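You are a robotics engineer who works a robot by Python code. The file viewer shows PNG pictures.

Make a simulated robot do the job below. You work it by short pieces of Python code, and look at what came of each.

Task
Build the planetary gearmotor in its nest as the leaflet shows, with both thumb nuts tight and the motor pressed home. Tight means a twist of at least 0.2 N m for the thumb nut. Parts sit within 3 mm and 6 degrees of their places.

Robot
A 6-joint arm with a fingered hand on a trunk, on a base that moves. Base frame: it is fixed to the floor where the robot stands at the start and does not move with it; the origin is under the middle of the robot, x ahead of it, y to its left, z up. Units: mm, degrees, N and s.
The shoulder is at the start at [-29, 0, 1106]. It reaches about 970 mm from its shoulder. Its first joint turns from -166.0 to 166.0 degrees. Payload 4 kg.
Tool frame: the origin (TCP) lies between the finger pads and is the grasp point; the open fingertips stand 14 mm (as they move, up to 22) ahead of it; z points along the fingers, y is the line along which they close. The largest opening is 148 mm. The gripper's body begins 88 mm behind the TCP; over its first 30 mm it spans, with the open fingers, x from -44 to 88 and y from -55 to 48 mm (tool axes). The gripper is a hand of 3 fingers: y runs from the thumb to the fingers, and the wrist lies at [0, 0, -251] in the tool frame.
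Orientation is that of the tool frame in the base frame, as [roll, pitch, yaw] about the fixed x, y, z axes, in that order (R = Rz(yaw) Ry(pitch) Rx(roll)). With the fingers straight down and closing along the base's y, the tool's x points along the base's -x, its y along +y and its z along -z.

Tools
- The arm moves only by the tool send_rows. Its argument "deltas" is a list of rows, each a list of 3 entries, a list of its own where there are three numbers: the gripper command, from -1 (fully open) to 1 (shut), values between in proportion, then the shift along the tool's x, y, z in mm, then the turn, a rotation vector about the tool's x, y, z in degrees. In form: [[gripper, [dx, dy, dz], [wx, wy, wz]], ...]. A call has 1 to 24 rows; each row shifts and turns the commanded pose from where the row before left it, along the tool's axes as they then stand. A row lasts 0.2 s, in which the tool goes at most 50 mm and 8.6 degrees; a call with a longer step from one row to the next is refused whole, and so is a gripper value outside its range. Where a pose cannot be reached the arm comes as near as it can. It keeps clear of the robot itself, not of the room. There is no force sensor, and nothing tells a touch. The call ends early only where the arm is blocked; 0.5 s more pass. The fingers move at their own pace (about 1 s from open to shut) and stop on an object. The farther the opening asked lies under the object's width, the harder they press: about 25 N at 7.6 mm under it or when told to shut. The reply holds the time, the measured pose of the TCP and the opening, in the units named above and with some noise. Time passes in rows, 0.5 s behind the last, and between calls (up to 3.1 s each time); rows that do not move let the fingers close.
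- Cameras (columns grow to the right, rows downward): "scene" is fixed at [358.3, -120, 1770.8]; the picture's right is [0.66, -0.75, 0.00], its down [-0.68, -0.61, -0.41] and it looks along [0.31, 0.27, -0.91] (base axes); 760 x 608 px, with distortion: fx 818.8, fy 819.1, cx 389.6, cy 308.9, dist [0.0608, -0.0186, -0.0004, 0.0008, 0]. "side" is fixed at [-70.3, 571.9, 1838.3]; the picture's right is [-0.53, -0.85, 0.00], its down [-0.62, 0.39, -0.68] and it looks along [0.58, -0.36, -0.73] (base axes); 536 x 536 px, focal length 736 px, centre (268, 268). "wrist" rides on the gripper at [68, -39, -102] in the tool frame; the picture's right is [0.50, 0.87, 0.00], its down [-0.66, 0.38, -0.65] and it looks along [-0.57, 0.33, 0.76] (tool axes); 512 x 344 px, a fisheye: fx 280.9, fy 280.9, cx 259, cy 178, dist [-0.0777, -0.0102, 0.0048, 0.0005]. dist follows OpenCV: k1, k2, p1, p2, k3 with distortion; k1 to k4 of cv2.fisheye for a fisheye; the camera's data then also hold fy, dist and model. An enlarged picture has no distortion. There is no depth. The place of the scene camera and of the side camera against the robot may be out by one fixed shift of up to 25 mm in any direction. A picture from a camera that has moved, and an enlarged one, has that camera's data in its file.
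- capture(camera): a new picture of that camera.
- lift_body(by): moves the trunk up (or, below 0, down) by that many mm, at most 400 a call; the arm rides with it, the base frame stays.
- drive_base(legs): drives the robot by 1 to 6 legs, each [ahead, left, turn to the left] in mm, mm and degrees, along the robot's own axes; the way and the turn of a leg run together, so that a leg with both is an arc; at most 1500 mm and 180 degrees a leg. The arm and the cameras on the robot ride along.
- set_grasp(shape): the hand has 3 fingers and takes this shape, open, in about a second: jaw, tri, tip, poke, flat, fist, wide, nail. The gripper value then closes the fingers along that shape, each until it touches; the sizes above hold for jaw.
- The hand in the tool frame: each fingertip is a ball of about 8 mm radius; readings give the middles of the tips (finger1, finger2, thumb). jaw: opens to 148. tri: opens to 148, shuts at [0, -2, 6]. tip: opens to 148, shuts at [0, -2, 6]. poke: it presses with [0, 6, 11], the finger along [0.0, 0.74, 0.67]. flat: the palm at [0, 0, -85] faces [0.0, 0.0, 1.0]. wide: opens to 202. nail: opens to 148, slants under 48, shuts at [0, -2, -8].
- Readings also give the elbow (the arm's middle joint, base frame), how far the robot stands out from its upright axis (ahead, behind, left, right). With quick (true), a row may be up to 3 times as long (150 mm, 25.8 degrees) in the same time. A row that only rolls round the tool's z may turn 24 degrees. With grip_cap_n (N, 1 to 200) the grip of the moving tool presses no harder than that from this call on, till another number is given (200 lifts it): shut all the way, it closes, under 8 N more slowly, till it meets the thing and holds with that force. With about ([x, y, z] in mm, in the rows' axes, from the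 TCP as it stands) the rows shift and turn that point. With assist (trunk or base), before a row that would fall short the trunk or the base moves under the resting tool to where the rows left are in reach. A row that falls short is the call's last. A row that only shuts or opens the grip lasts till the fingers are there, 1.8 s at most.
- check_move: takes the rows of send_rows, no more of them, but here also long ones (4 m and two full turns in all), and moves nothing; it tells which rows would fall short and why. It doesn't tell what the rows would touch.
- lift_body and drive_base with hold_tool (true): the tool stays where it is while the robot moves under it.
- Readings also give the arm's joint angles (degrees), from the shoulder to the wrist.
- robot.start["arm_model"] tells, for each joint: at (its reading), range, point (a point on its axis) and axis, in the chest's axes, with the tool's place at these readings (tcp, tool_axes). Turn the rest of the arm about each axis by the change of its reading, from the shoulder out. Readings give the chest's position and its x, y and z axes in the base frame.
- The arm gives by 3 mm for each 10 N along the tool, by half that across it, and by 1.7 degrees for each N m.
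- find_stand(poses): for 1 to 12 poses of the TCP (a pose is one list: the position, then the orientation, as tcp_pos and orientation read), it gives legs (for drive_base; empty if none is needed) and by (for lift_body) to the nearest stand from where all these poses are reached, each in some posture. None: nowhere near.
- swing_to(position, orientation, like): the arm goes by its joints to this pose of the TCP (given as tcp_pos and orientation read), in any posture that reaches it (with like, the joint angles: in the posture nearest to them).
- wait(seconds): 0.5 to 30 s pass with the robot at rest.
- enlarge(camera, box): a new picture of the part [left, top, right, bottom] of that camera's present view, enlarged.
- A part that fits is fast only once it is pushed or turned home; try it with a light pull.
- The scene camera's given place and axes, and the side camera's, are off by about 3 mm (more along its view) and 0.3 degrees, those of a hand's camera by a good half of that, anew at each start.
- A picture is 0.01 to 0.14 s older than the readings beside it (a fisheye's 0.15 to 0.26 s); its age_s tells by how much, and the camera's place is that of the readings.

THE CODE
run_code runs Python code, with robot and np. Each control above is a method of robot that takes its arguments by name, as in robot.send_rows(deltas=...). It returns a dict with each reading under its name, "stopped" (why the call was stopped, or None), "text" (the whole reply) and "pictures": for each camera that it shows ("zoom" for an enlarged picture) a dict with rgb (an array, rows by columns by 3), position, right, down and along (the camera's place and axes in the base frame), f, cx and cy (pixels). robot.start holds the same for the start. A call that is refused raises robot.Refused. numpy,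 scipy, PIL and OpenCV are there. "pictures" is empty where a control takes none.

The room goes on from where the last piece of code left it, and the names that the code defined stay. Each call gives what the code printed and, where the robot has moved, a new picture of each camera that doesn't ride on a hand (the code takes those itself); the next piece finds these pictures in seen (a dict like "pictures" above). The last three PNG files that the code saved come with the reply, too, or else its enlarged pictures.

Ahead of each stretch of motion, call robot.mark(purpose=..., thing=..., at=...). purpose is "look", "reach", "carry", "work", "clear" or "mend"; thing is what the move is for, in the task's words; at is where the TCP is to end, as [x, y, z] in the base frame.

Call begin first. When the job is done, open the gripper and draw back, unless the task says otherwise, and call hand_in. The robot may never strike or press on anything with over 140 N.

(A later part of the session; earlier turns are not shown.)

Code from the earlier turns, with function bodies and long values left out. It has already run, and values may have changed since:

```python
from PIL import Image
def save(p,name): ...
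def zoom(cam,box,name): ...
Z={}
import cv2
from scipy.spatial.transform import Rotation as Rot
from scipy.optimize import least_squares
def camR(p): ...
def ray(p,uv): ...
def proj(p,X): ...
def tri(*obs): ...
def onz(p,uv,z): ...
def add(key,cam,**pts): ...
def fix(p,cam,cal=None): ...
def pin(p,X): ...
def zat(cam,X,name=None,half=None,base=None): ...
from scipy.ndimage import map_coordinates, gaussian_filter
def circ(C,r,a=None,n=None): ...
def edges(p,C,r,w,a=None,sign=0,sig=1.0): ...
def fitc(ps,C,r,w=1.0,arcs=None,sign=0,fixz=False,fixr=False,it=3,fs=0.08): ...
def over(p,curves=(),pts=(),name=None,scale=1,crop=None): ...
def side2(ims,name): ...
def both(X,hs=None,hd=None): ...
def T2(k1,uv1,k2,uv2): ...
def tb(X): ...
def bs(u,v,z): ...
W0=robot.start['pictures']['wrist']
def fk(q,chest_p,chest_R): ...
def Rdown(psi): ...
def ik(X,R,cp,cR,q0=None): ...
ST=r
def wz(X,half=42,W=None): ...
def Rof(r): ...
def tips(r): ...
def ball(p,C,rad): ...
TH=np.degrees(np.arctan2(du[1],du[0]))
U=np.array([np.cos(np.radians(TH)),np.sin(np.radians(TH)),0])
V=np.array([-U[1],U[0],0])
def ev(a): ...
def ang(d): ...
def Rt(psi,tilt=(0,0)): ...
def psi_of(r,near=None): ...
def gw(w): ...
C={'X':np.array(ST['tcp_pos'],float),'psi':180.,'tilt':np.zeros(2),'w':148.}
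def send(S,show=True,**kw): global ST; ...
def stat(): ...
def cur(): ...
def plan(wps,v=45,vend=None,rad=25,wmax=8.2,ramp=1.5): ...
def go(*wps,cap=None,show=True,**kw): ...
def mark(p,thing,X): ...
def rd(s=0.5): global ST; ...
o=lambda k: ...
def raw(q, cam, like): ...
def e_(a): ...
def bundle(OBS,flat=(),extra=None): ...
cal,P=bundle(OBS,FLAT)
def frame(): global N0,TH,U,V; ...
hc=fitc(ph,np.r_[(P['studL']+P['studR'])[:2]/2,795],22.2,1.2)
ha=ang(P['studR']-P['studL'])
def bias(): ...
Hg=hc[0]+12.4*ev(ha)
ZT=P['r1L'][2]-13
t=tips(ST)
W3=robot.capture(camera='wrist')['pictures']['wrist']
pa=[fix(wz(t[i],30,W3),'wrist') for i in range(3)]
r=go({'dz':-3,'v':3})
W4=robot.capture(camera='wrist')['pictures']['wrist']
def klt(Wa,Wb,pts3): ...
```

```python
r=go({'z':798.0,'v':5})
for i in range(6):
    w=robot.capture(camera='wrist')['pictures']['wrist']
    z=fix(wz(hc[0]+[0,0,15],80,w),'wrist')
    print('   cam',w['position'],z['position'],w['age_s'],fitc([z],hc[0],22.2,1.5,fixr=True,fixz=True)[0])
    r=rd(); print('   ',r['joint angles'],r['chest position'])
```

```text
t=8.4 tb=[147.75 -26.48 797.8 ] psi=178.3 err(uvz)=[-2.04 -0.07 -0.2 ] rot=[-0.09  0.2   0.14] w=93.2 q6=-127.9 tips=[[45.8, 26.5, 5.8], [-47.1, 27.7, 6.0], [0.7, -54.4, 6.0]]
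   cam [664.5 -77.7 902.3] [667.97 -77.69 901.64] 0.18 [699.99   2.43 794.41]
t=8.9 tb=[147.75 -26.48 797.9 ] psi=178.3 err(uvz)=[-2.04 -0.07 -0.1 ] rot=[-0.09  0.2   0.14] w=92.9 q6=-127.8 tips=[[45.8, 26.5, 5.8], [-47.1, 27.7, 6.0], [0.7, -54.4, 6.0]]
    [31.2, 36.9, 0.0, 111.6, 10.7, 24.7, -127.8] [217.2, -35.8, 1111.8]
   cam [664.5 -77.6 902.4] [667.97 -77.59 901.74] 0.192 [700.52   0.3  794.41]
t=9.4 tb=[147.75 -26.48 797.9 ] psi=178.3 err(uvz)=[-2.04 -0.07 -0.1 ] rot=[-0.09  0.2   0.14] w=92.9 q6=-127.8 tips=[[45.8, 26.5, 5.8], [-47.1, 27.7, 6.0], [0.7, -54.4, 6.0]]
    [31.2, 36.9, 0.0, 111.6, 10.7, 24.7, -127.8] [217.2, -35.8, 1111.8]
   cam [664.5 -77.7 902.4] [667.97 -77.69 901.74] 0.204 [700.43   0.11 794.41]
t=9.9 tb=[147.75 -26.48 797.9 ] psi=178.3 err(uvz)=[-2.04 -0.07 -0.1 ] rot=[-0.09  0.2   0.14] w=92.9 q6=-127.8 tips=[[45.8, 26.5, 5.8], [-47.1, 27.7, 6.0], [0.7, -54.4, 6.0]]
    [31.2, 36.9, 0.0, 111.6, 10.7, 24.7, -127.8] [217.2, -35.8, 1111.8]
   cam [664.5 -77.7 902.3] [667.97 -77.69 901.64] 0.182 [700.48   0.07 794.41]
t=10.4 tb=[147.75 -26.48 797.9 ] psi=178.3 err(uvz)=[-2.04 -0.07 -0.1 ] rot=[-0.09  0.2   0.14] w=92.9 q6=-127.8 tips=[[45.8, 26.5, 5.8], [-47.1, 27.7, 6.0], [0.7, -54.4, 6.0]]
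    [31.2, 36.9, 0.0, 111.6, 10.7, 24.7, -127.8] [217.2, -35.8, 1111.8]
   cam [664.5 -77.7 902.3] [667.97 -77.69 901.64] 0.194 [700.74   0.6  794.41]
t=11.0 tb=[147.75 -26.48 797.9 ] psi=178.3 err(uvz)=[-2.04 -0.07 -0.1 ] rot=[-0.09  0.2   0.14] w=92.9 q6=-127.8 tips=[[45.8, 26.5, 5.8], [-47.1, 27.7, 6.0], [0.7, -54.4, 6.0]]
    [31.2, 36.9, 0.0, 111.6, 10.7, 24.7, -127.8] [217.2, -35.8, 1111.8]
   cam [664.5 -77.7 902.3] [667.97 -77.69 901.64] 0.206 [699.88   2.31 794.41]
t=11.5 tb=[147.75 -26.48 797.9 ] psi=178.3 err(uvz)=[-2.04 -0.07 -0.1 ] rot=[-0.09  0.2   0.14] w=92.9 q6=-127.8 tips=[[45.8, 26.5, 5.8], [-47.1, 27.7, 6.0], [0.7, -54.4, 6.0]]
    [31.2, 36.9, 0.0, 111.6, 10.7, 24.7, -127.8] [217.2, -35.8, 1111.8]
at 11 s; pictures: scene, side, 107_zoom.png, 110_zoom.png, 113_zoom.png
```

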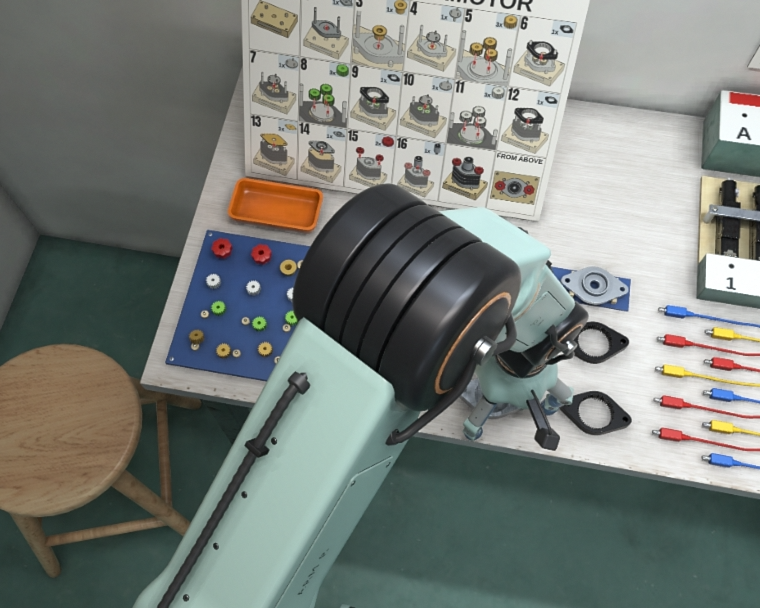

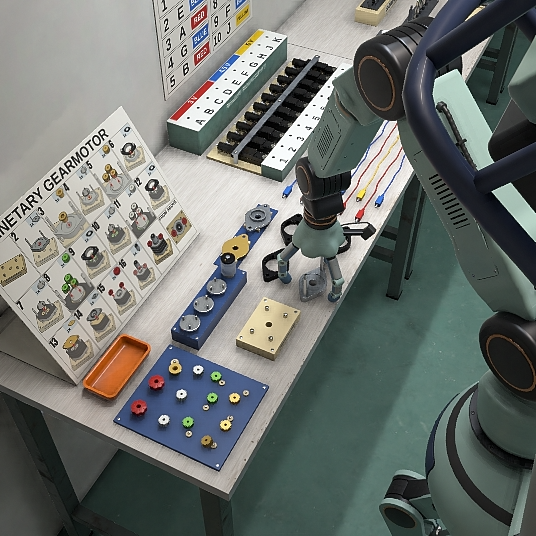

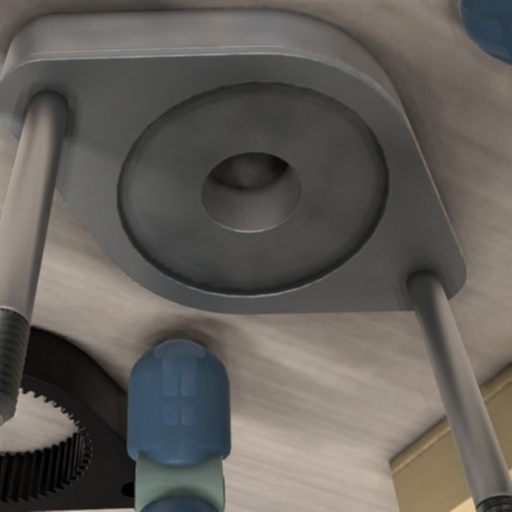

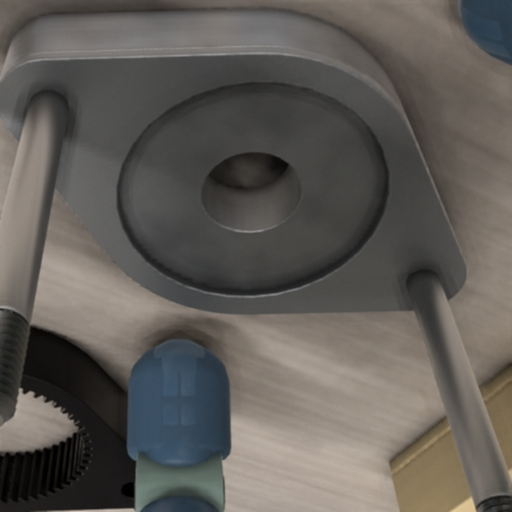

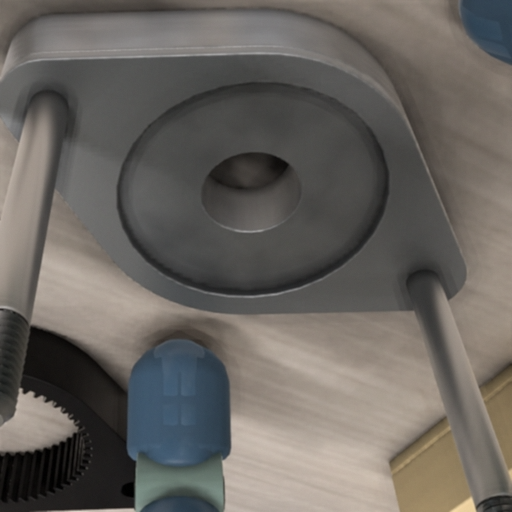

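```python
print(Rof(ST).T@(w['position']-np.array(ST['tcp_pos'])), Rof(robot.start).T@(W0['position']-np.array(robot.start['tcp_pos'])))
def grip(w,cap=None,n=1):
    s=cur(); s[6]=w
    return send([s]*n,**({} if cap is None else {'grip_cap_n':cap}))
def wpic(name=None):
    w=robot.capture(camera='wrist')['pictures']['wrist']
    if name: Image.fromarray(w['rgb']).resize((1024,688),Image.BICUBIC).save(name)
    return w
r=grip(0,cap=7)
w=wpic('a.png')
```

```text
[  69.57  -37.59 -104.41] [  67.23  -39.22 -103.5 ]
t=13.6 tb=[147.7  -26.56 797.6 ] psi=178.3 err(uvz)=[-2.09 -0.16 -0.4 ] rot=[-0.09  0.2   0.14] w=55.9 q6=-127.8 tips=[[32.3, 17.9, 6.2], [-33.3, 18.3, 4.9], [-0.5, -35.7, 5.1]]
at 14 s; pictures: scene, side, a.png
```

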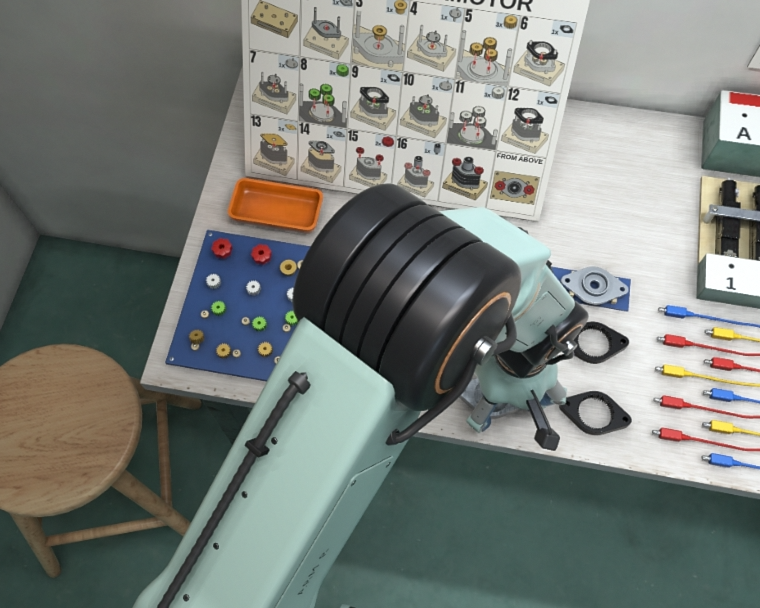

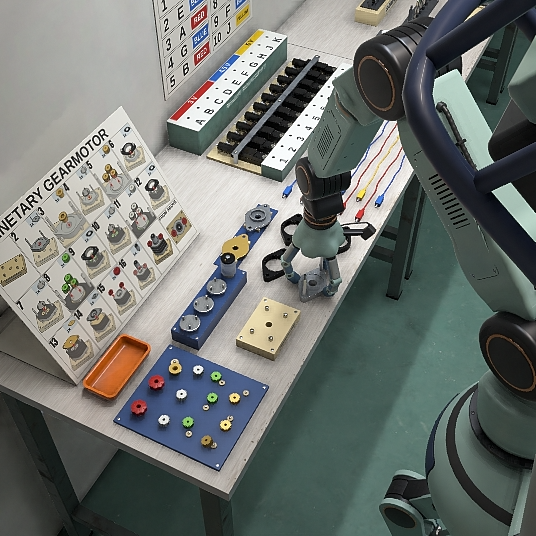

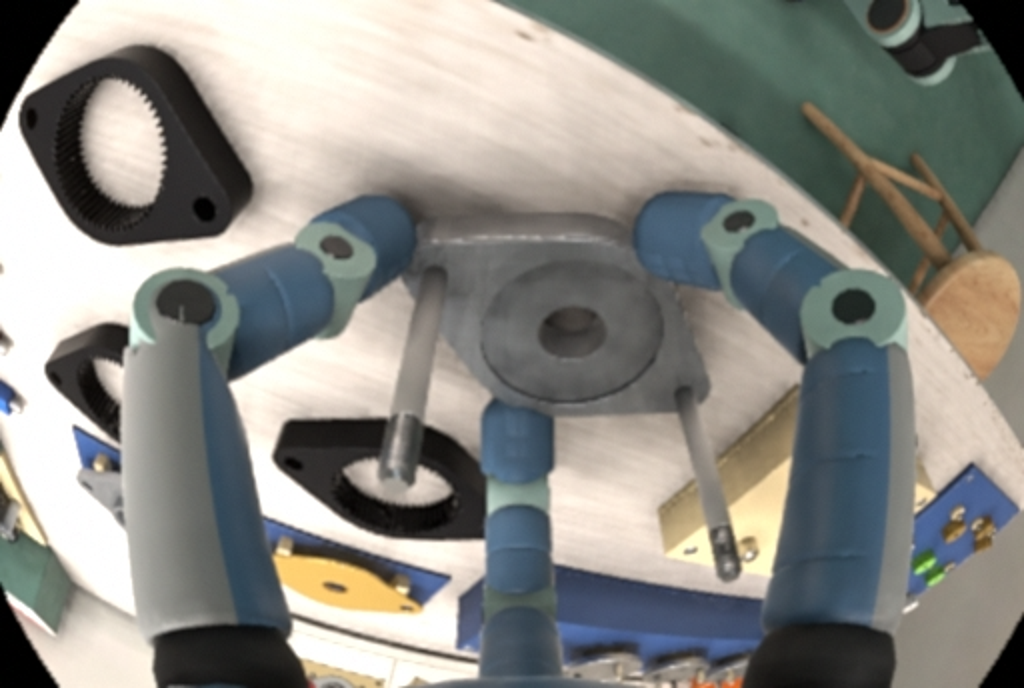

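```python
B0=np.array(-1.3*U+0.2*V+[0,0,-0.5])   # mean reading minus command
tg=bs(13.2,0,797.7+22+12)-B0
mark('carry','housing',bs(13.2,0,819.7))
r=go({'z':852,'v':20},{'X':np.r_[tg[:2],852],'psi':180},{'X':tg,'v':12},cap=15,rad=20)
W5=wpic('a.png'); Z['w5']=wz(bs(0,0,812),90,W5); Z['d5']=zat('side',bs(0,0,820))
side2([Image.fromarray(Z['w5']['rgb']),Image.fromarray(Z['d5']['rgb'])],'b.png')
```

```text
t=15.9 tb=[ 14.13  -0.56 832.3 ] psi=180.0 err(uvz)=[-0.37 -0.36  0.1 ] rot=[ 0.1   0.1  -0.02] w=56.3 q6=-107.8 tips=[[32.3, 17.9, 6.2], [-32.0, 18.4, 6.6], [-0.3, -33.2, 5.0]]
at 16 s; pictures: scene, side, a.png, b.png
```

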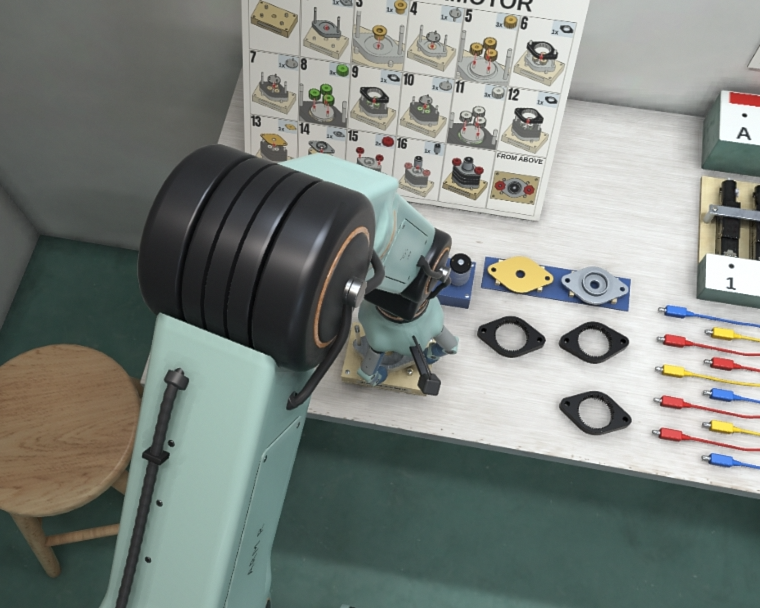

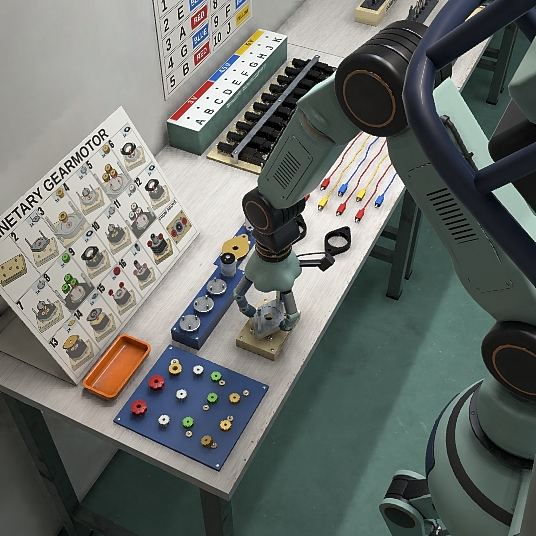

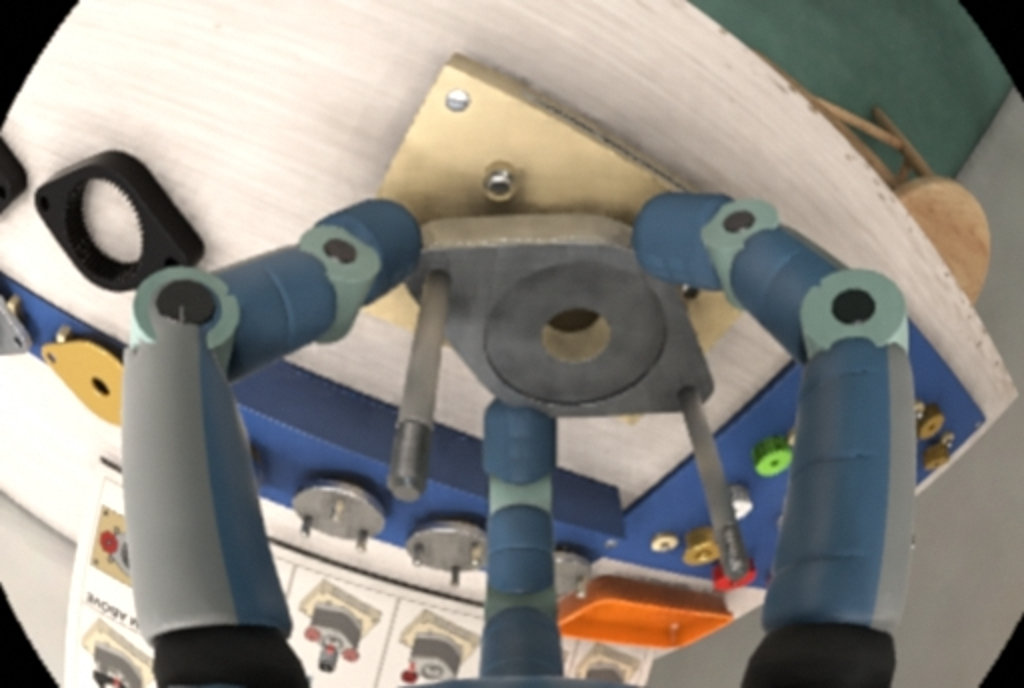

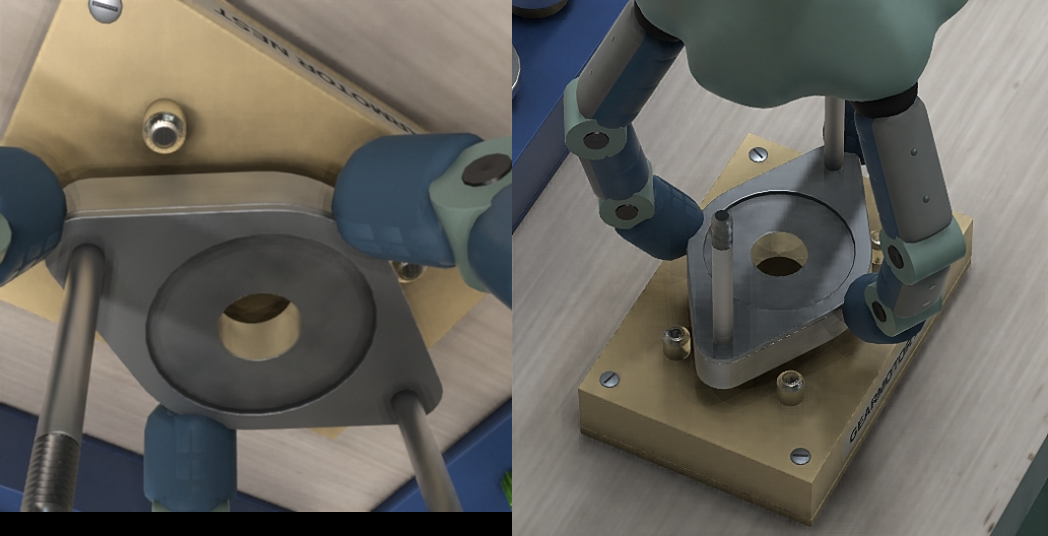

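```python
def campert(p,d):
    q=dict(p); R=camR(p); q['position']=np.array(p['position'])+d[:3]
    q['right'],q['down'],q['along']=R@Rot.from_rotvec(np.radians(d[3:])).as_matrix().T
    return q
def pinN(p,X):
    if p.get('model'): return proj(p,X)
    c=(X-p['position'])@camR(p).T
    return c[:,:2]/c[:,2:]*p['f']+[p['cx'],p['cy']]
def pose(x):  # u,v,z,yaw,tilt about u, tilt about v -> function of local points
    x=np.r_[x,np.zeros(6-len(x))]
    R=Rot.from_rotvec(np.radians(x[4]*U+x[5]*V)).as_matrix()@Rot.from_euler('z',TH+x[3],degrees=True).as_matrix(); t=bs(*x[:3])
    return lambda L: np.asarray(L,float)@R.T+t
def arc(cx,cy,z,r,a0=0,a1=360,step=None):
    n=max(6,int(abs(a1-a0)/360*2*np.pi*r/(step or max(0.35,min(1.2,r/8))))); a=np.radians(np.linspace(a0,a1,n)); return np.c_[cx+r*np.cos(a),cy+r*np.sin(a),np.full(n,z)]
def line(a,b,step=1.2):
    a=np.array(a,float);b=np.array(b,float); return np.linspace(a,b,max(4,int(np.linalg.norm(b-a)/step)))
def diamond(z,R=27.1,r=8.0,L=36.):
    al=np.degrees(np.arccos((R-r)/L)); c=lambda cx,rr,a:[cx+rr*np.cos(np.radians(a)),rr*np.sin(np.radians(a)),z]
    return np.vstack([arc(L,0,z,r,-al,al),line(c(L,r,al),c(0,R,al))[1:-1],arc(0,0,z,R,al,180-al),line(c(0,R,180-al),c(-L,r,180-al))[1:-1],arc(-L,0,z,r,180-al,180+al),line(c(-L,r,180+al),c(0,R,180+al))[1:-1],arc(0,0,z,R,180+al,360-al),line(c(0,R,-al),c(L,r,-al))[1:-1]])
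def sil(p,a,b,r):
    d=np.cross(b-a,(a+b)/2-p['position']); d/=np.linalg.norm(d); return [line(a+s*r*d,b+s*r*d) for s in(1,-1)]
_G={}
def gimg(p,sig):
    k=(id(p['rgb']),sig)
    if k not in _G:
        if len(_G)>24: _G.clear()
        _G[k]=(p['rgb'],gaussian_filter(np.log(p['rgb'].astype(np.float32)+25)*80,(sig,sig,0)))
    return _G[k][1]
def efit(model,x0,sd,ws=(1.5,1.0,0.6,0.4,0.3),pts=None,sig=1.0,thr=1.0,draw=None,scale=1):
    """model(x) -> list of (camera, [curves]); ws: search widths in mm; pts(x): extra residuals"""
    x0=np.array(x0,float);x=x0.copy();sd=np.array(sd,float)
    for w in ws:
        E=[]
        for p,cs in model(x):
            im=gimg(p,sig);H,Wd=im.shape[:2];e=[]
            for c in cs:
                uv=pinN(p,c);t=np.gradient(uv,axis=0);n=np.c_[-t[:,1],t[:,0]];n/=np.linalg.norm(n,axis=1)[:,None]+1e-9
                ppm=p['f']/np.mean((c-p['position'])@p['along']);wp=max(2.,w*ppm);ts=np.linspace(-wp,wp,41)
                S=uv[None]+ts[:,None,None]*n[None]
                sm=lambda S: np.stack([map_coordinates(im[...,k],[S[...,1],S[...,0]],order=1,mode='nearest') for k in range(3)],-1)
                g=np.linalg.norm(sm(S+.5*n[None])-sm(S-.5*n[None]),axis=-1)
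                pk=np.zeros_like(g);pk[1:-1]=g[1:-1]*((g[1:-1]>=g[:-2])&(g[1:-1]>=g[2:]))
                k=np.argmax(pk*np.exp(-0.5*(ts/wp)**2)[:,None],axis=0);j=np.arange(len(c));k=np.clip(k,1,39)
                y0,y1,y2=g[k-1,j],g[k,j],g[k+1,j];d=np.clip(0.5*(y0-y2)/(y0-2*y1+y2-1e-9),-1,1)
                q=uv+(ts[k]+d*(ts[1]-ts[0]))[:,None]*n
                ok=(pk[k,j]>thr)&(q[:,0]>2)&(q[:,0]<Wd-3)&(q[:,1]>2)&(q[:,1]<H-3)
                e.append((q,n*(ok*np.minimum(1,pk[k,j]/(4*thr)))[:,None]/ppm))
            E.append(e)
        sc=max(0.08,w/4)
        def f(y):
            r=[]
            for (p,cs),e in zip(model(y),E):
                for c,(q,n) in zip(cs,e):
                    d=((pinN(p,c)-q)*n).sum(1)/sc; r.append(np.sign(d)*np.sqrt(np.log1p(d*d))*sc/0.15)
            r.append((y-x0)/sd)
            if pts: r.append(pts(y))
            return np.concatenate(r)
        s=least_squares(f,x,x_scale=np.minimum(sd,1),max_nfev=12,diff_step=None); x=s.x
    if draw: side2([over(p,cs,scale=scale) for p,cs in model(x)],draw)
    return x
sn=fix(Z['s_nest'],'scene'); dn=fix(Z['d_nest'],'side')
def nestc(x,p=None,pins=False):
    T=pose(x[:4]);a,b=NA,NB
    cs=[T(line([-a,-b,0],[a,-b,0])),T(line([a,-b,0],[a,b,0])),T(line([a,b,0],[-a,b,0])),T(line([-a,b,0],[-a,-b,0]))]
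    return cs+[T(arc(s*48,t*31,0.0,2.95)) for s in(1,-1) for t in(1,-1)]
print(tb(onz(sn,[(141,102),(648,186),(590,521),(69,431)],802.8)))
def m(x):
    global NA,NB
    NA,NB=x[4],x[5]; T=pose(x[:4])
    return [(p,nestc(x)+[T(arc(0,0,0,x[6]))]) for p in(sn,dn)]
xn=efit(m,[0,0,802.8,0,55,38,6.2],[2]*7,draw='a.png'); print(xn); NA,NB=xn[4:6]
for a,b in [((238,187),(119,365)),((515,234),(191,254)),((204,351),(210,401)),((485,399),(281,288))]: print(tb(T2('s_nest',a,'d_nest',b)))
```

```text
[[-54.71  38.07 802.8 ]
 [ 54.92  38.18 802.8 ]
 [ 54.8  -37.56 802.8 ]
 [-54.76 -37.47 802.8 ]]
[ -0.12   0.04 803.19  -0.03  54.95  37.89   6.09]
[-29.79  19.05 810.54]
[ 29.31  19.23 810.16]
[-29.77 -18.17 810.62]
[ 29.34 -18.18 810.53]
at 16 s; pictures: a.png
```

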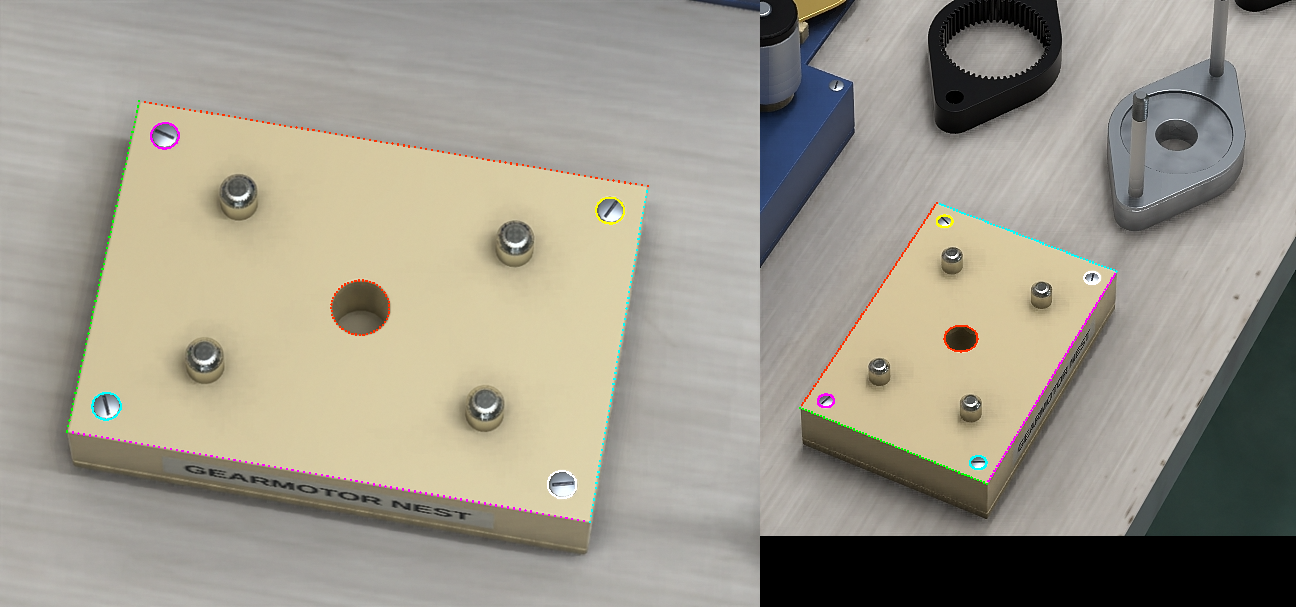

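```python
XN=xn[:4].copy(); ZN=XN[2]
HD=dict(R=27.1,r=8.,L=36.,t=13.,rr=22.2,hr=8.3,sr=3.,sh=56.)
def near(p,cs,C0,sign=1,lim=0.15):  # the part of closed curves that faces the camera
    out=[]
    for c in cs:
        t=np.gradient(c,axis=0);n=np.c_[t[:,1],-t[:,0]];n/=np.linalg.norm(n,axis=1)[:,None]+1e-9
        out.append(c[np.array(C0)])
    return out
def facing(p0,T0,L,sign=1,lim=0.05):
    c=T0(L);t=np.gradient(c,axis=0);n=np.c_[t[:,1],-t[:,0]];n/=np.linalg.norm(n,axis=1)[:,None]+1e-9
    d=p0['position']-c;d/=np.linalg.norm(d,axis=1)[:,None];m=sign*(n*d[:,:2]).sum(1)>lim
    if m.all(): return [np.arange(len(m))]
    k=np.argmin(m);idx=np.roll(np.arange(len(m)),-k);runs=np.split(idx,np.where(np.diff(m[idx].astype(int))!=0)[0]+1)
    return [r for r in runs if m[r[0]] and len(r)>3]
def housec(x,p,p0,x0,D=None,studs_only=False):
    D=D or HD;T=pose(x);T0=pose(x0);cs=[]
    for s in(1,-1):
        a,b=T([[s*D['L'],0,6],[s*D['L'],0,D['sh']-3]]); d=np.cross(b-a,(a+b)/2-p['position']); d/=np.linalg.norm(d)
        cs+=[np.linspace(a+k*D['sr']*d,b+k*D['sr']*d,30) for k in(1,-1)]
    if studs_only: return cs
    base=diamond(0); sc=lambda z: base+[0,0,z]+nrm*(D['R']-27.1)
    t=np.gradient(base,axis=0);nrm=np.c_[t[:,1],-t[:,0],0*t[:,0]];nrm/=np.linalg.norm(nrm,axis=1)[:,None]+1e-9
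    cs+=[T(sc(-0.2))]+[T(sc(-D['t']+0.2)[i]) for i in facing(p0,T0,base)]
    A=arc(0,0,0,22.2); cs+=[T(A[i]*[D['rr']/22.2,D['rr']/22.2,1]) for i in facing(p0,T0,A)]
    cs+=[T(arc(0,0,-2,8.3)*[D['hr']/8.3,D['hr']/8.3,1])]
    return cs
x0=np.r_[tb(hc[0]),ha]; ph=[fix(Z['s_house'],'scene'),fix(Z['d_nest'],'side')]
def m(x):
    D=dict(HD,R=x[4],t=x[5],rr=x[6],hr=x[7],sr=x[8],L=x[9])
    return [(p,housec(x[:4],p,p,x0,D)) for p in ph]
xh=efit(m,np.r_[x0,27.1,13,22.2,8.3,3,36],[2]*10,ws=(1,.6,.4,.3),draw='a.png'); print(xh)
HD.update(R=xh[4],t=xh[5],rr=xh[6],hr=xh[7],sr=xh[8])
Z['w5']=wz(bs(0,0,812),120,W5)
pw=fix(Z['w5'],'wrist'); pd=fix(Z['d5'],'side')
x0=np.array([0,0,ZN+12+13,0,0,0.])
def m(x):
    q=campert(pw,x[6:12])
    return [(q,housec(x[:6],q,pw,x0)+nestc(XN)),(pd,housec(x[:6],pd,pd,x0)+nestc(XN))]
x=efit(m,np.r_[x0,np.zeros(6)],[2,2,2,2,1,1,.8,.8,.8,.12,.12,.12],ws=(2.5,1.5,1,.6,.4,.3),draw='b.png',scale=1.3); print(x)
```

```text
[136.15 -26.27 795.24  -1.74  26.79  14.61  22.32   8.35   2.86  36.05]
[ -2.05  -0.97 830.54   0.12   0.67  -0.89  -0.03   0.33  -2.51   0.22  -0.27   0.02]
at 16 s; pictures: a.png, b.png
```

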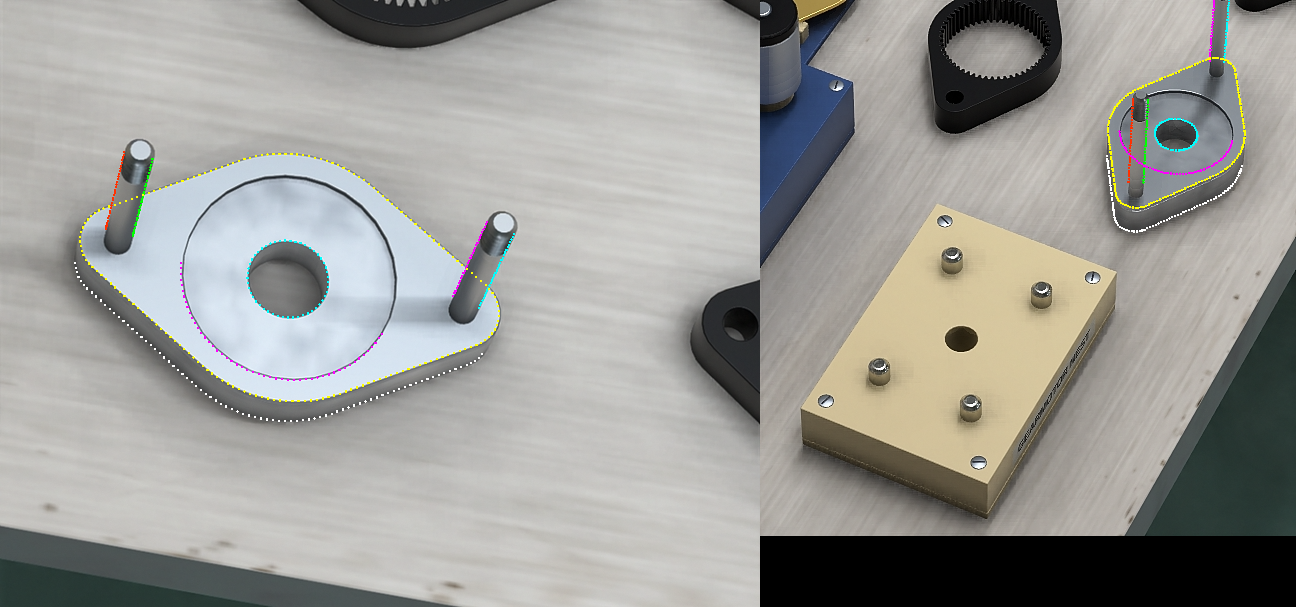

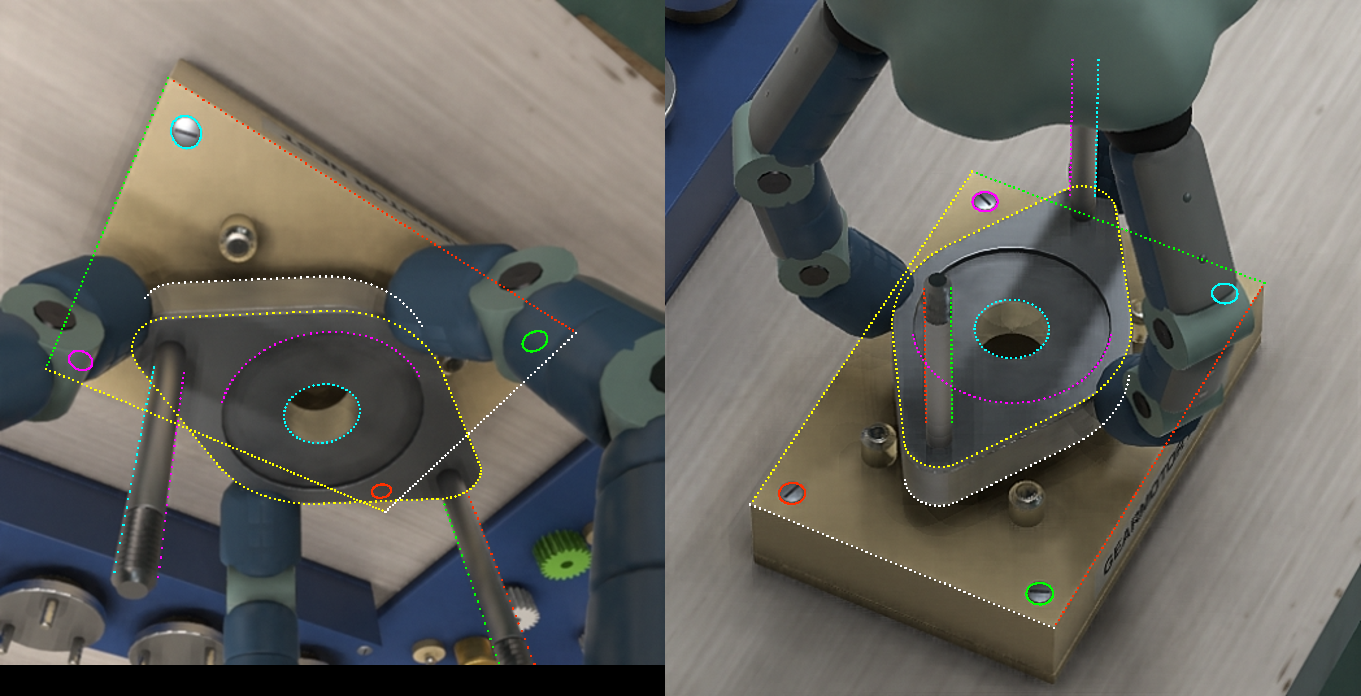

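```python
X=C['X']+1.85*U+0.8*V
r=go({'X':X-[0,0,2.5],'v':4,'r':1},{'X':X-[0,0,13.2],'v':4})
W6=wpic(); pw=fix(wz(bs(0,0,812),120,W6),'wrist'); pd=fix(zat('side',bs(0,0,820)),'side')
x0=np.array([0,0,ZN+14.6,0,0,0.])
def m(x):
    q=campert(pw,x[6:12])
    return [(q,housec(x[:6],q,pw,x0)+nestc(XN)),(pd,housec(x[:6],pd,pd,x0)+nestc(XN))]
SDW=[1.2,1.2,1.2,.2,.2,.2]
x=efit(m,np.r_[x0,np.zeros(6)],[2,2,2,2,1,1]+SDW,ws=(2.5,1.5,1,.6,.4,.3),draw='b.png',scale=1.1); print(x)
```

```text
t=17.3 tb=[ 16.    -0.75 820.1 ] psi=180.1 err(uvz)=[-0.35 -1.35  1.1 ] rot=[0.2  0.2  0.08] w=55.7 q6=-108.6 tips=[[30.8, 19.4, 5.2], [-32.0, 18.4, 6.6], [-0.5, -33.0, 4.6]]
[  0.19  -0.14 818.09  -0.03   0.56  -0.47  -0.79  -0.18  -0.98   0.34  -0.13  -0.07]
at 17 s; pictures: scene, side, b.png
```

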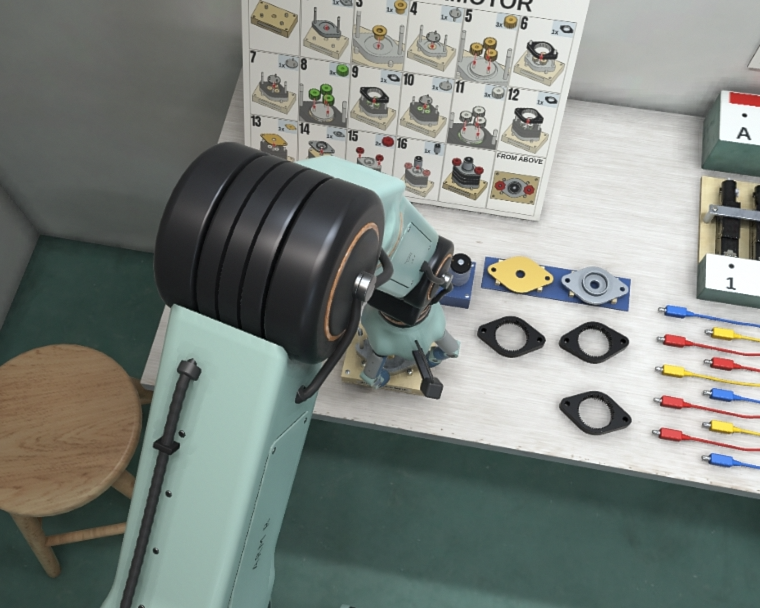

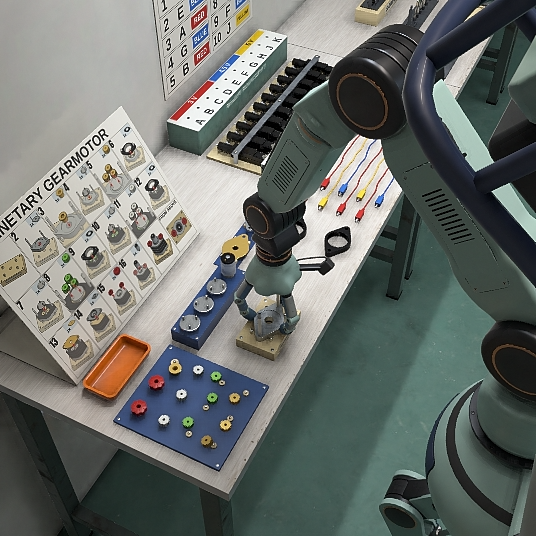

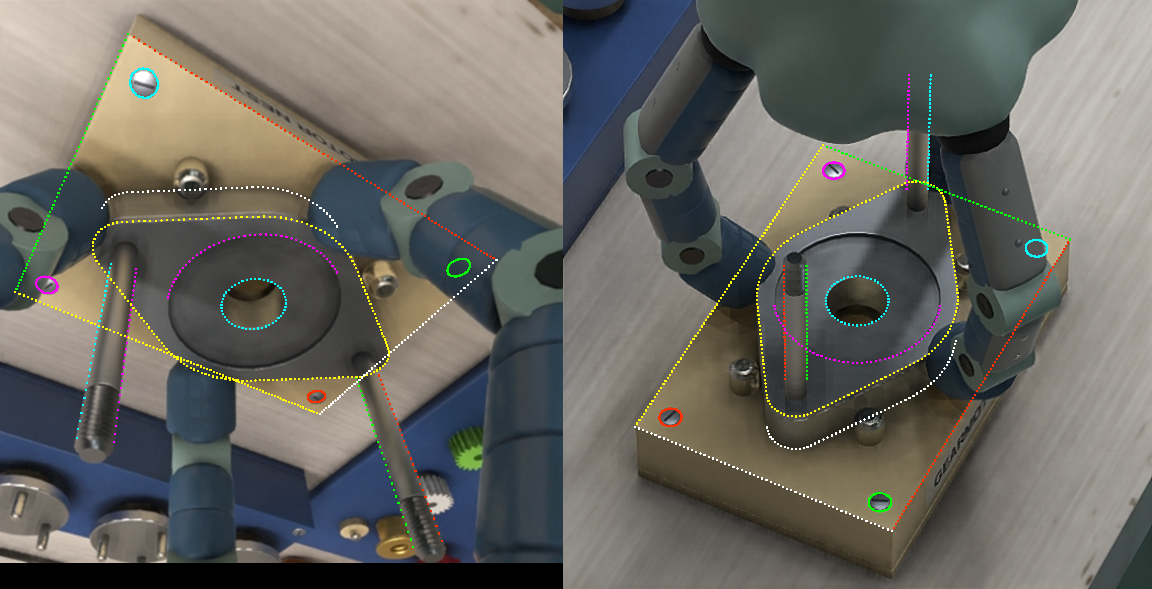

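```python
pt=[fix(Z['s_tray'],'scene'),fix(Z['d_tray'],'side'),None]
TR={'nut1':((256,78),(93,271)),'nut2':((401,100),(151,190)),'bush':((501,153),(211,149)),'w1':((224,202),(175,315)),'w2':((371,227),(232,232)),'w3':((520,251),(287,153)),
 'g1':((244,301),(253,322)),'g2':((393,360),(332,243)),'g3':((514,338),(344,173)),'y1':((163,404),(312,382)),'y2':((262,459),(375,332)),'y3':((415,454),(404,244)),
 'p_b':((552,141),(210,125)),'p_g1':((192,323),(255,358)),'p_g2':((342,348),(311,273)),'p_g3':((493,373),(364,192)),'p_y1':((157,442),(337,394)),'p_y2':((309,467),(390,308)),'p_y3':((463,493),(441,225))}
TP={}
for n,(a,b) in TR.items():
    X=tb(tri((pt[0],a),(pt[1],b))[0])
    if n[0] in 'wgy' and n!='y1': X=efit(lambda x:[(p,[pose(x)(arc(0,0,0,2.3))]) for p in pt[:2]],X,[1,1,1],ws=(.8,.5,.3))
    if n=='bush': X=efit(lambda x:[(p,[pose(x)(arc(0,0,0,4.88)),pose(x)(arc(0,0,-.3,10.9))]) for p in pt[:2]],X,[1,1,1],ws=(.8,.5,.3))
    TP[n]=X; print(n,X)
print(tb(onz(pt[0],[(204,18),(660,91),(541,591),(51,508)],787.3)))
```

```text
nut1 [-250.32  113.54  806.56]
nut2 [-195.79  113.91  806.61]
bush [-156.31  101.98  801.34]
w1 [-250.51   65.47  800.45]
w2 [-195.63   65.44  800.27]
w3 [-140.55   65.35  800.25]
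g1 [-234.43   30.06  796.38]
g2 [-176.19   17.67  796.27]
g3 [-135.75   33.39  796.28]
y1 [-251.33  -13.93  797.92]
y2 [-211.98  -27.41  796.64]
y3 [-159.9   -16.09  796.7 ]
p_b [-140.3   113.23  795.03]
p_g1 [-250.81   19.28  794.53]
p_g2 [-195.65   19.24  794.28]
p_g3 [-140.44   19.14  794.51]
p_y1 [-250.33  -27.27  795.26]
p_y2 [-195.65  -26.77  794.34]
p_y3 [-140.35  -26.64  794.28]
[[-282.71  144.53  787.3 ]
 [-106.99  144.54  787.3 ]
 [-106.8   -54.55  787.3 ]
 [-282.65  -55.3   787.3 ]]
at 17 s; pictures: none, as the robot has not moved
```

```python
mark('clear','housing',[*C['X'][:2],900])
grip(74)
B0=np.array(-0.9*U-0.2*V+[0,0,0.])
g=bs(*TP['bush'])+[0,0,6.0]-B0
mark('reach','bush',g)
r=go({'z':912,'v':35,'r':22},{'X':np.r_[g[:2],880],'psi':150,'w':38},{'X':g+[0,0,20],'v':20})
def platec():
    T=lambda L: np.array([bs(*l) for l in L])
    return [T(arc(u,v,787.5,2.95)) for u,v in TS]
TS=[tb(P[k])[:2] for k in('tBL','tBR','tFL','tFR')]
W7=wpic('a.png'); pw=fix(wz(bs(*TP['bush']),110,W7),'wrist')
def landm(excl=()):
    cs=platec()
    for n in TP:
        if n in excl or n in GONE: continue
        if n[0] in 'wgy' and n!='y1': cs.append(pose(TP[n])(arc(0,0,0,2.3)))
        if n=='bush': cs+=[pose(TP[n])(arc(0,0,0,4.88)),pose(TP[n])(arc(0,0,-.3,10.9))]
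    return cs
GONE=set()
def infr(p,cs,mg=-5):
    H,Wd=p['rgb'].shape[:2];out=[]
    for c in cs:
        if ((c-p['position'])@p['along']).min()<10: continue
        uv=pinN(p,c)
        if ((uv[:,0]>mg)&(uv[:,0]<Wd-mg)&(uv[:,1]>mg)&(uv[:,1]<H-mg)).mean()>0.3: out.append(c)
    return out
cs=infr(pw,landm())
x=efit(lambda x:[(campert(pw,x),cs)],np.zeros(6),SDW,ws=(2.5,1.5,1,.6,.4,.3),draw='b.png',scale=1.4); print(x)
def camtool(q):  # camera place and axes in the commanded tool frame
    R=Rt(C['psi'],C['tilt']); return R.T@(q['position']-C['X']), camR(q)@R
print(camtool(pw)[0],camtool(campert(pw,x)))
```

```text
t=18.4 tb=[ 15.99  -0.98 820.3 ] psi=180.1 err(uvz)=[-0.36 -1.58  1.3 ] rot=[0.2  0.2  0.08] w=74.7 q6=-108.6 tips=[[38.4, 21.7, 5.7], [-38.8, 23.5, 6.1], [0.4, -45.1, 5.5]]
t=21.1 tb=[-155.34  101.82  826.2 ] psi=150.4 err(uvz)=[ 0.07 -0.36 -1.14] rot=[0.14 0.04 0.38] w=38.6 q6=-51.4 tips=[[23.0, 13.0, 5.7], [-22.9, 13.8, 5.5], [0.5, -27.2, 6.3]]
[ 1.43  0.97 -0.09  0.17  0.28 -0.04]
[  65.07  -40.19 -101.21] (array([  63.62,  -39.25, -101.12]), array([[ 0.5 ,  0.86, -0.01],
       [-0.66,  0.38, -0.65],
       [-0.56,  0.33,  0.76]]))
at 21 s; pictures: scene, side, a.png, b.png
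```

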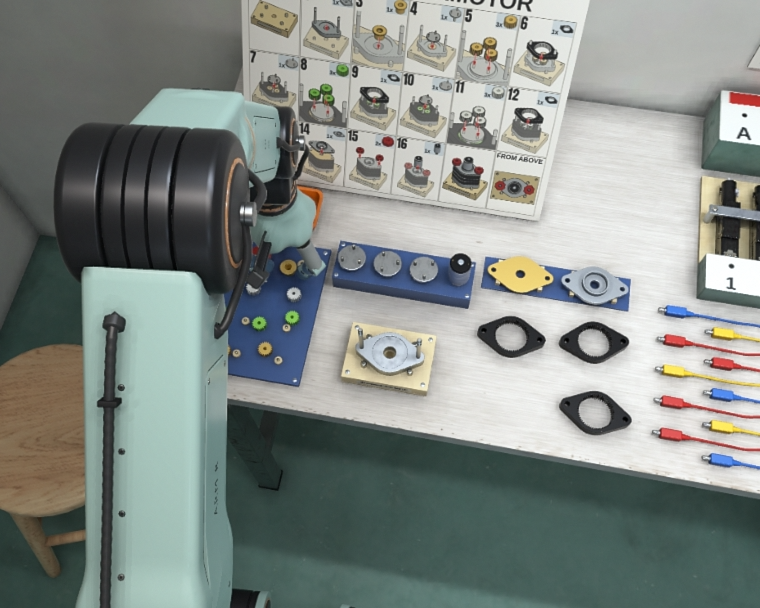

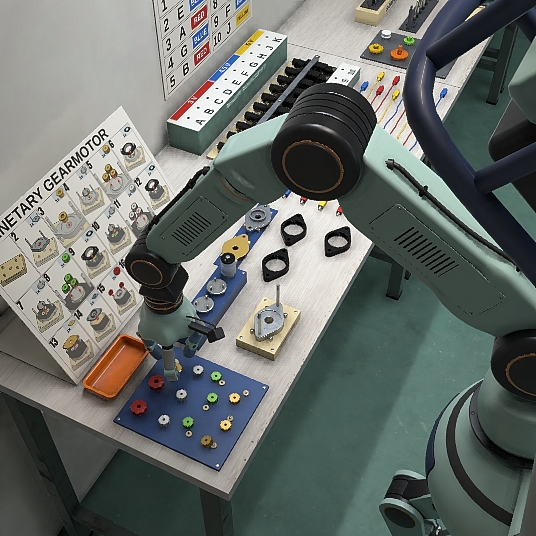

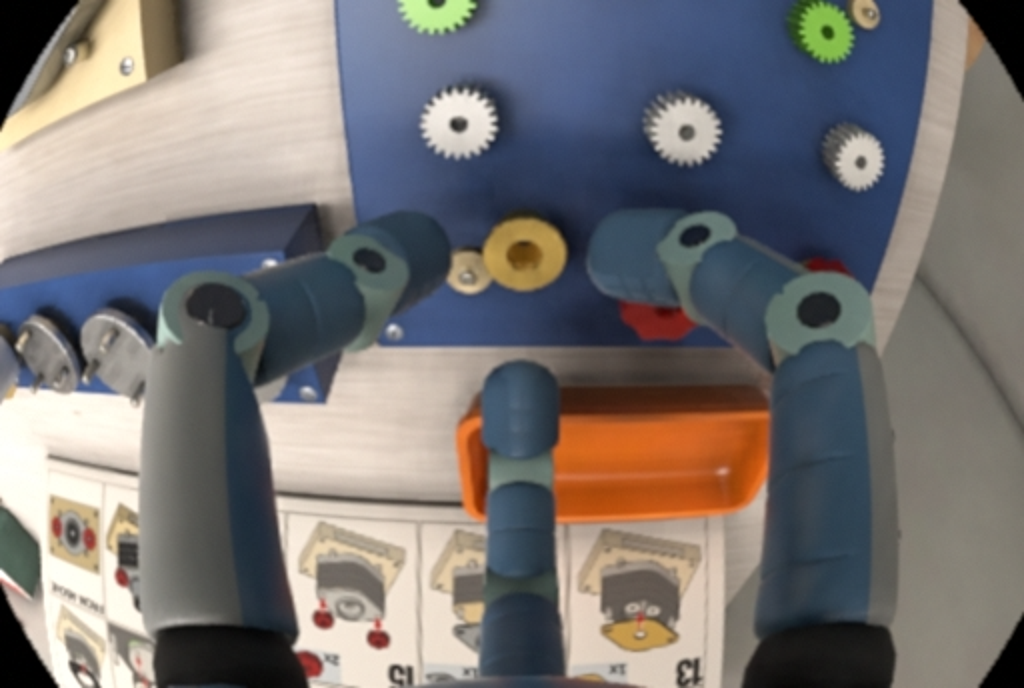

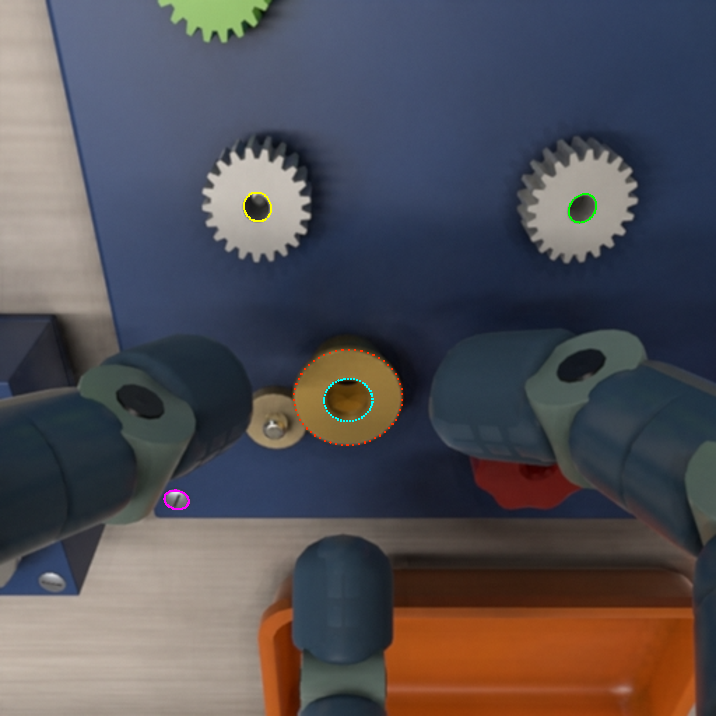

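```python
Rc_given=camR(W0)@Rof(robot.start); print(Rc_given,camR(W7)@Rof(ST),Rof(ST).T@(W7['position']-np.array(ST['tcp_pos'])))
a30=np.radians(-30);er=np.array([np.cos(a30),np.sin(a30),0]);rt=np.array([0.5,0.866,0]);al=-0.655*er+[0,0,.756];al/=np.linalg.norm(al)
Rn=np.array([rt,np.cross(al,rt),al]); print(Rn)
nom=fix(dict(position=np.array([68,-39.2,-102.3]),right=Rn[0],down=Rn[1],along=Rn[2]),'wrist')
CT=dict(p=nom['position'],R=camR(nom)); print(CT)
def truetool(q):
    R=camR(q).T@CT['R']; X=q['position']-R@CT['p']; e=X-C['X']; er=np.degrees(Rot.from_matrix(R@Rt(C['psi'],C['tilt']).T).as_rotvec())
    print('true TCP',tb(X),'minus command',np.array([e@U,e@V,e[2]]),'rot',np.array([er@U,er@V,er[2]]))
    return X,R
X,R=truetool(campert(pw,x))
```

```text
[[ 0.5   0.87  0.  ]
 [-0.65  0.38 -0.65]
 [-0.57  0.33  0.76]] [[ 0.5   0.87  0.  ]
 [-0.66  0.38 -0.65]
 [-0.57  0.33  0.76]] [  67.9   -37.63 -103.18]
[[ 0.5   0.87  0.  ]
 [-0.65  0.38 -0.65]
 [-0.57  0.33  0.76]]
{'p': array([  64.97,  -40.9 , -101.65]), 'R': array([[ 0.5 ,  0.87, -0.  ],
       [-0.66,  0.38, -0.65],
       [-0.56,  0.33,  0.76]])}
true TCP [-156.91  104.1   826.78] minus command [-1.49  1.92 -0.56] rot [-0.04  0.27  0.2 ]
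at 21 s; pictures: none, as the robot has not moved
```

```python
X=C['X']+0.3*U-0.9*V; X[2]=807.5
go({'X':X,'v':10}); r=grip(0,cap=6)
W8=wpic(); pw=fix(wz(bs(*TP['bush']),100,W8),'wrist'); pd=fix(zat('side',bs(*TP['bush']),half=30),'side')
cs=infr(pw,landm(['bush']))
bushc=lambda x:[pose(x)(arc(0,0,0,4.88)),pose(x)(arc(0,0,-.3,10.9))]
x=efit(lambda x:[(campert(pw,x[:6]),cs+bushc(x[6:])),(pd,bushc(x[6:]))],np.r_[np.zeros(6),TP['bush'],0,0,0],SDW+[2,2,.5,.01,2,2],ws=(2.5,1.5,1,.6,.4,.3),draw='b.png',scale=1.2); print(x)
X,R=truetool(campert(pw,x[:6])); print('bush in tool',R.T@(bs(*x[6:9])-X))
```

```text
t=22.2 tb=[-155.5  100.4  807.3] psi=150.4 err(uvz)=[-0.39 -0.88 -0.2 ] rot=[0.14 0.04 0.38] w=38.7 q6=-51.3 tips=[[23.6, 13.6, 6.0], [-22.9, 13.8, 5.5], [0.5, -27.2, 6.3]]
t=23.9 tb=[-156.34  101.73  808.8 ] psi=150.4 err(uvz)=[-1.22  0.44  1.3 ] rot=[0.27 0.07 0.38] w=19.7 q6=-51.4 tips=[[11.0, 5.2, 3.3], [-12.3, 7.5, 2.5], [-0.3, -13.1, 4.4]]
[   0.92    0.73   -1.57    0.07    0.1    -0.06 -156.55  101.92  800.9     0.     -2.6     3.4 ]
true TCP [-157.32  102.14  808.57] minus command [-2.21  0.86  1.07] rot [0.17 0.22 0.24]
bush in tool [-0.18 -0.82  7.67]
at 24 s; pictures: scene, side, b.png
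```

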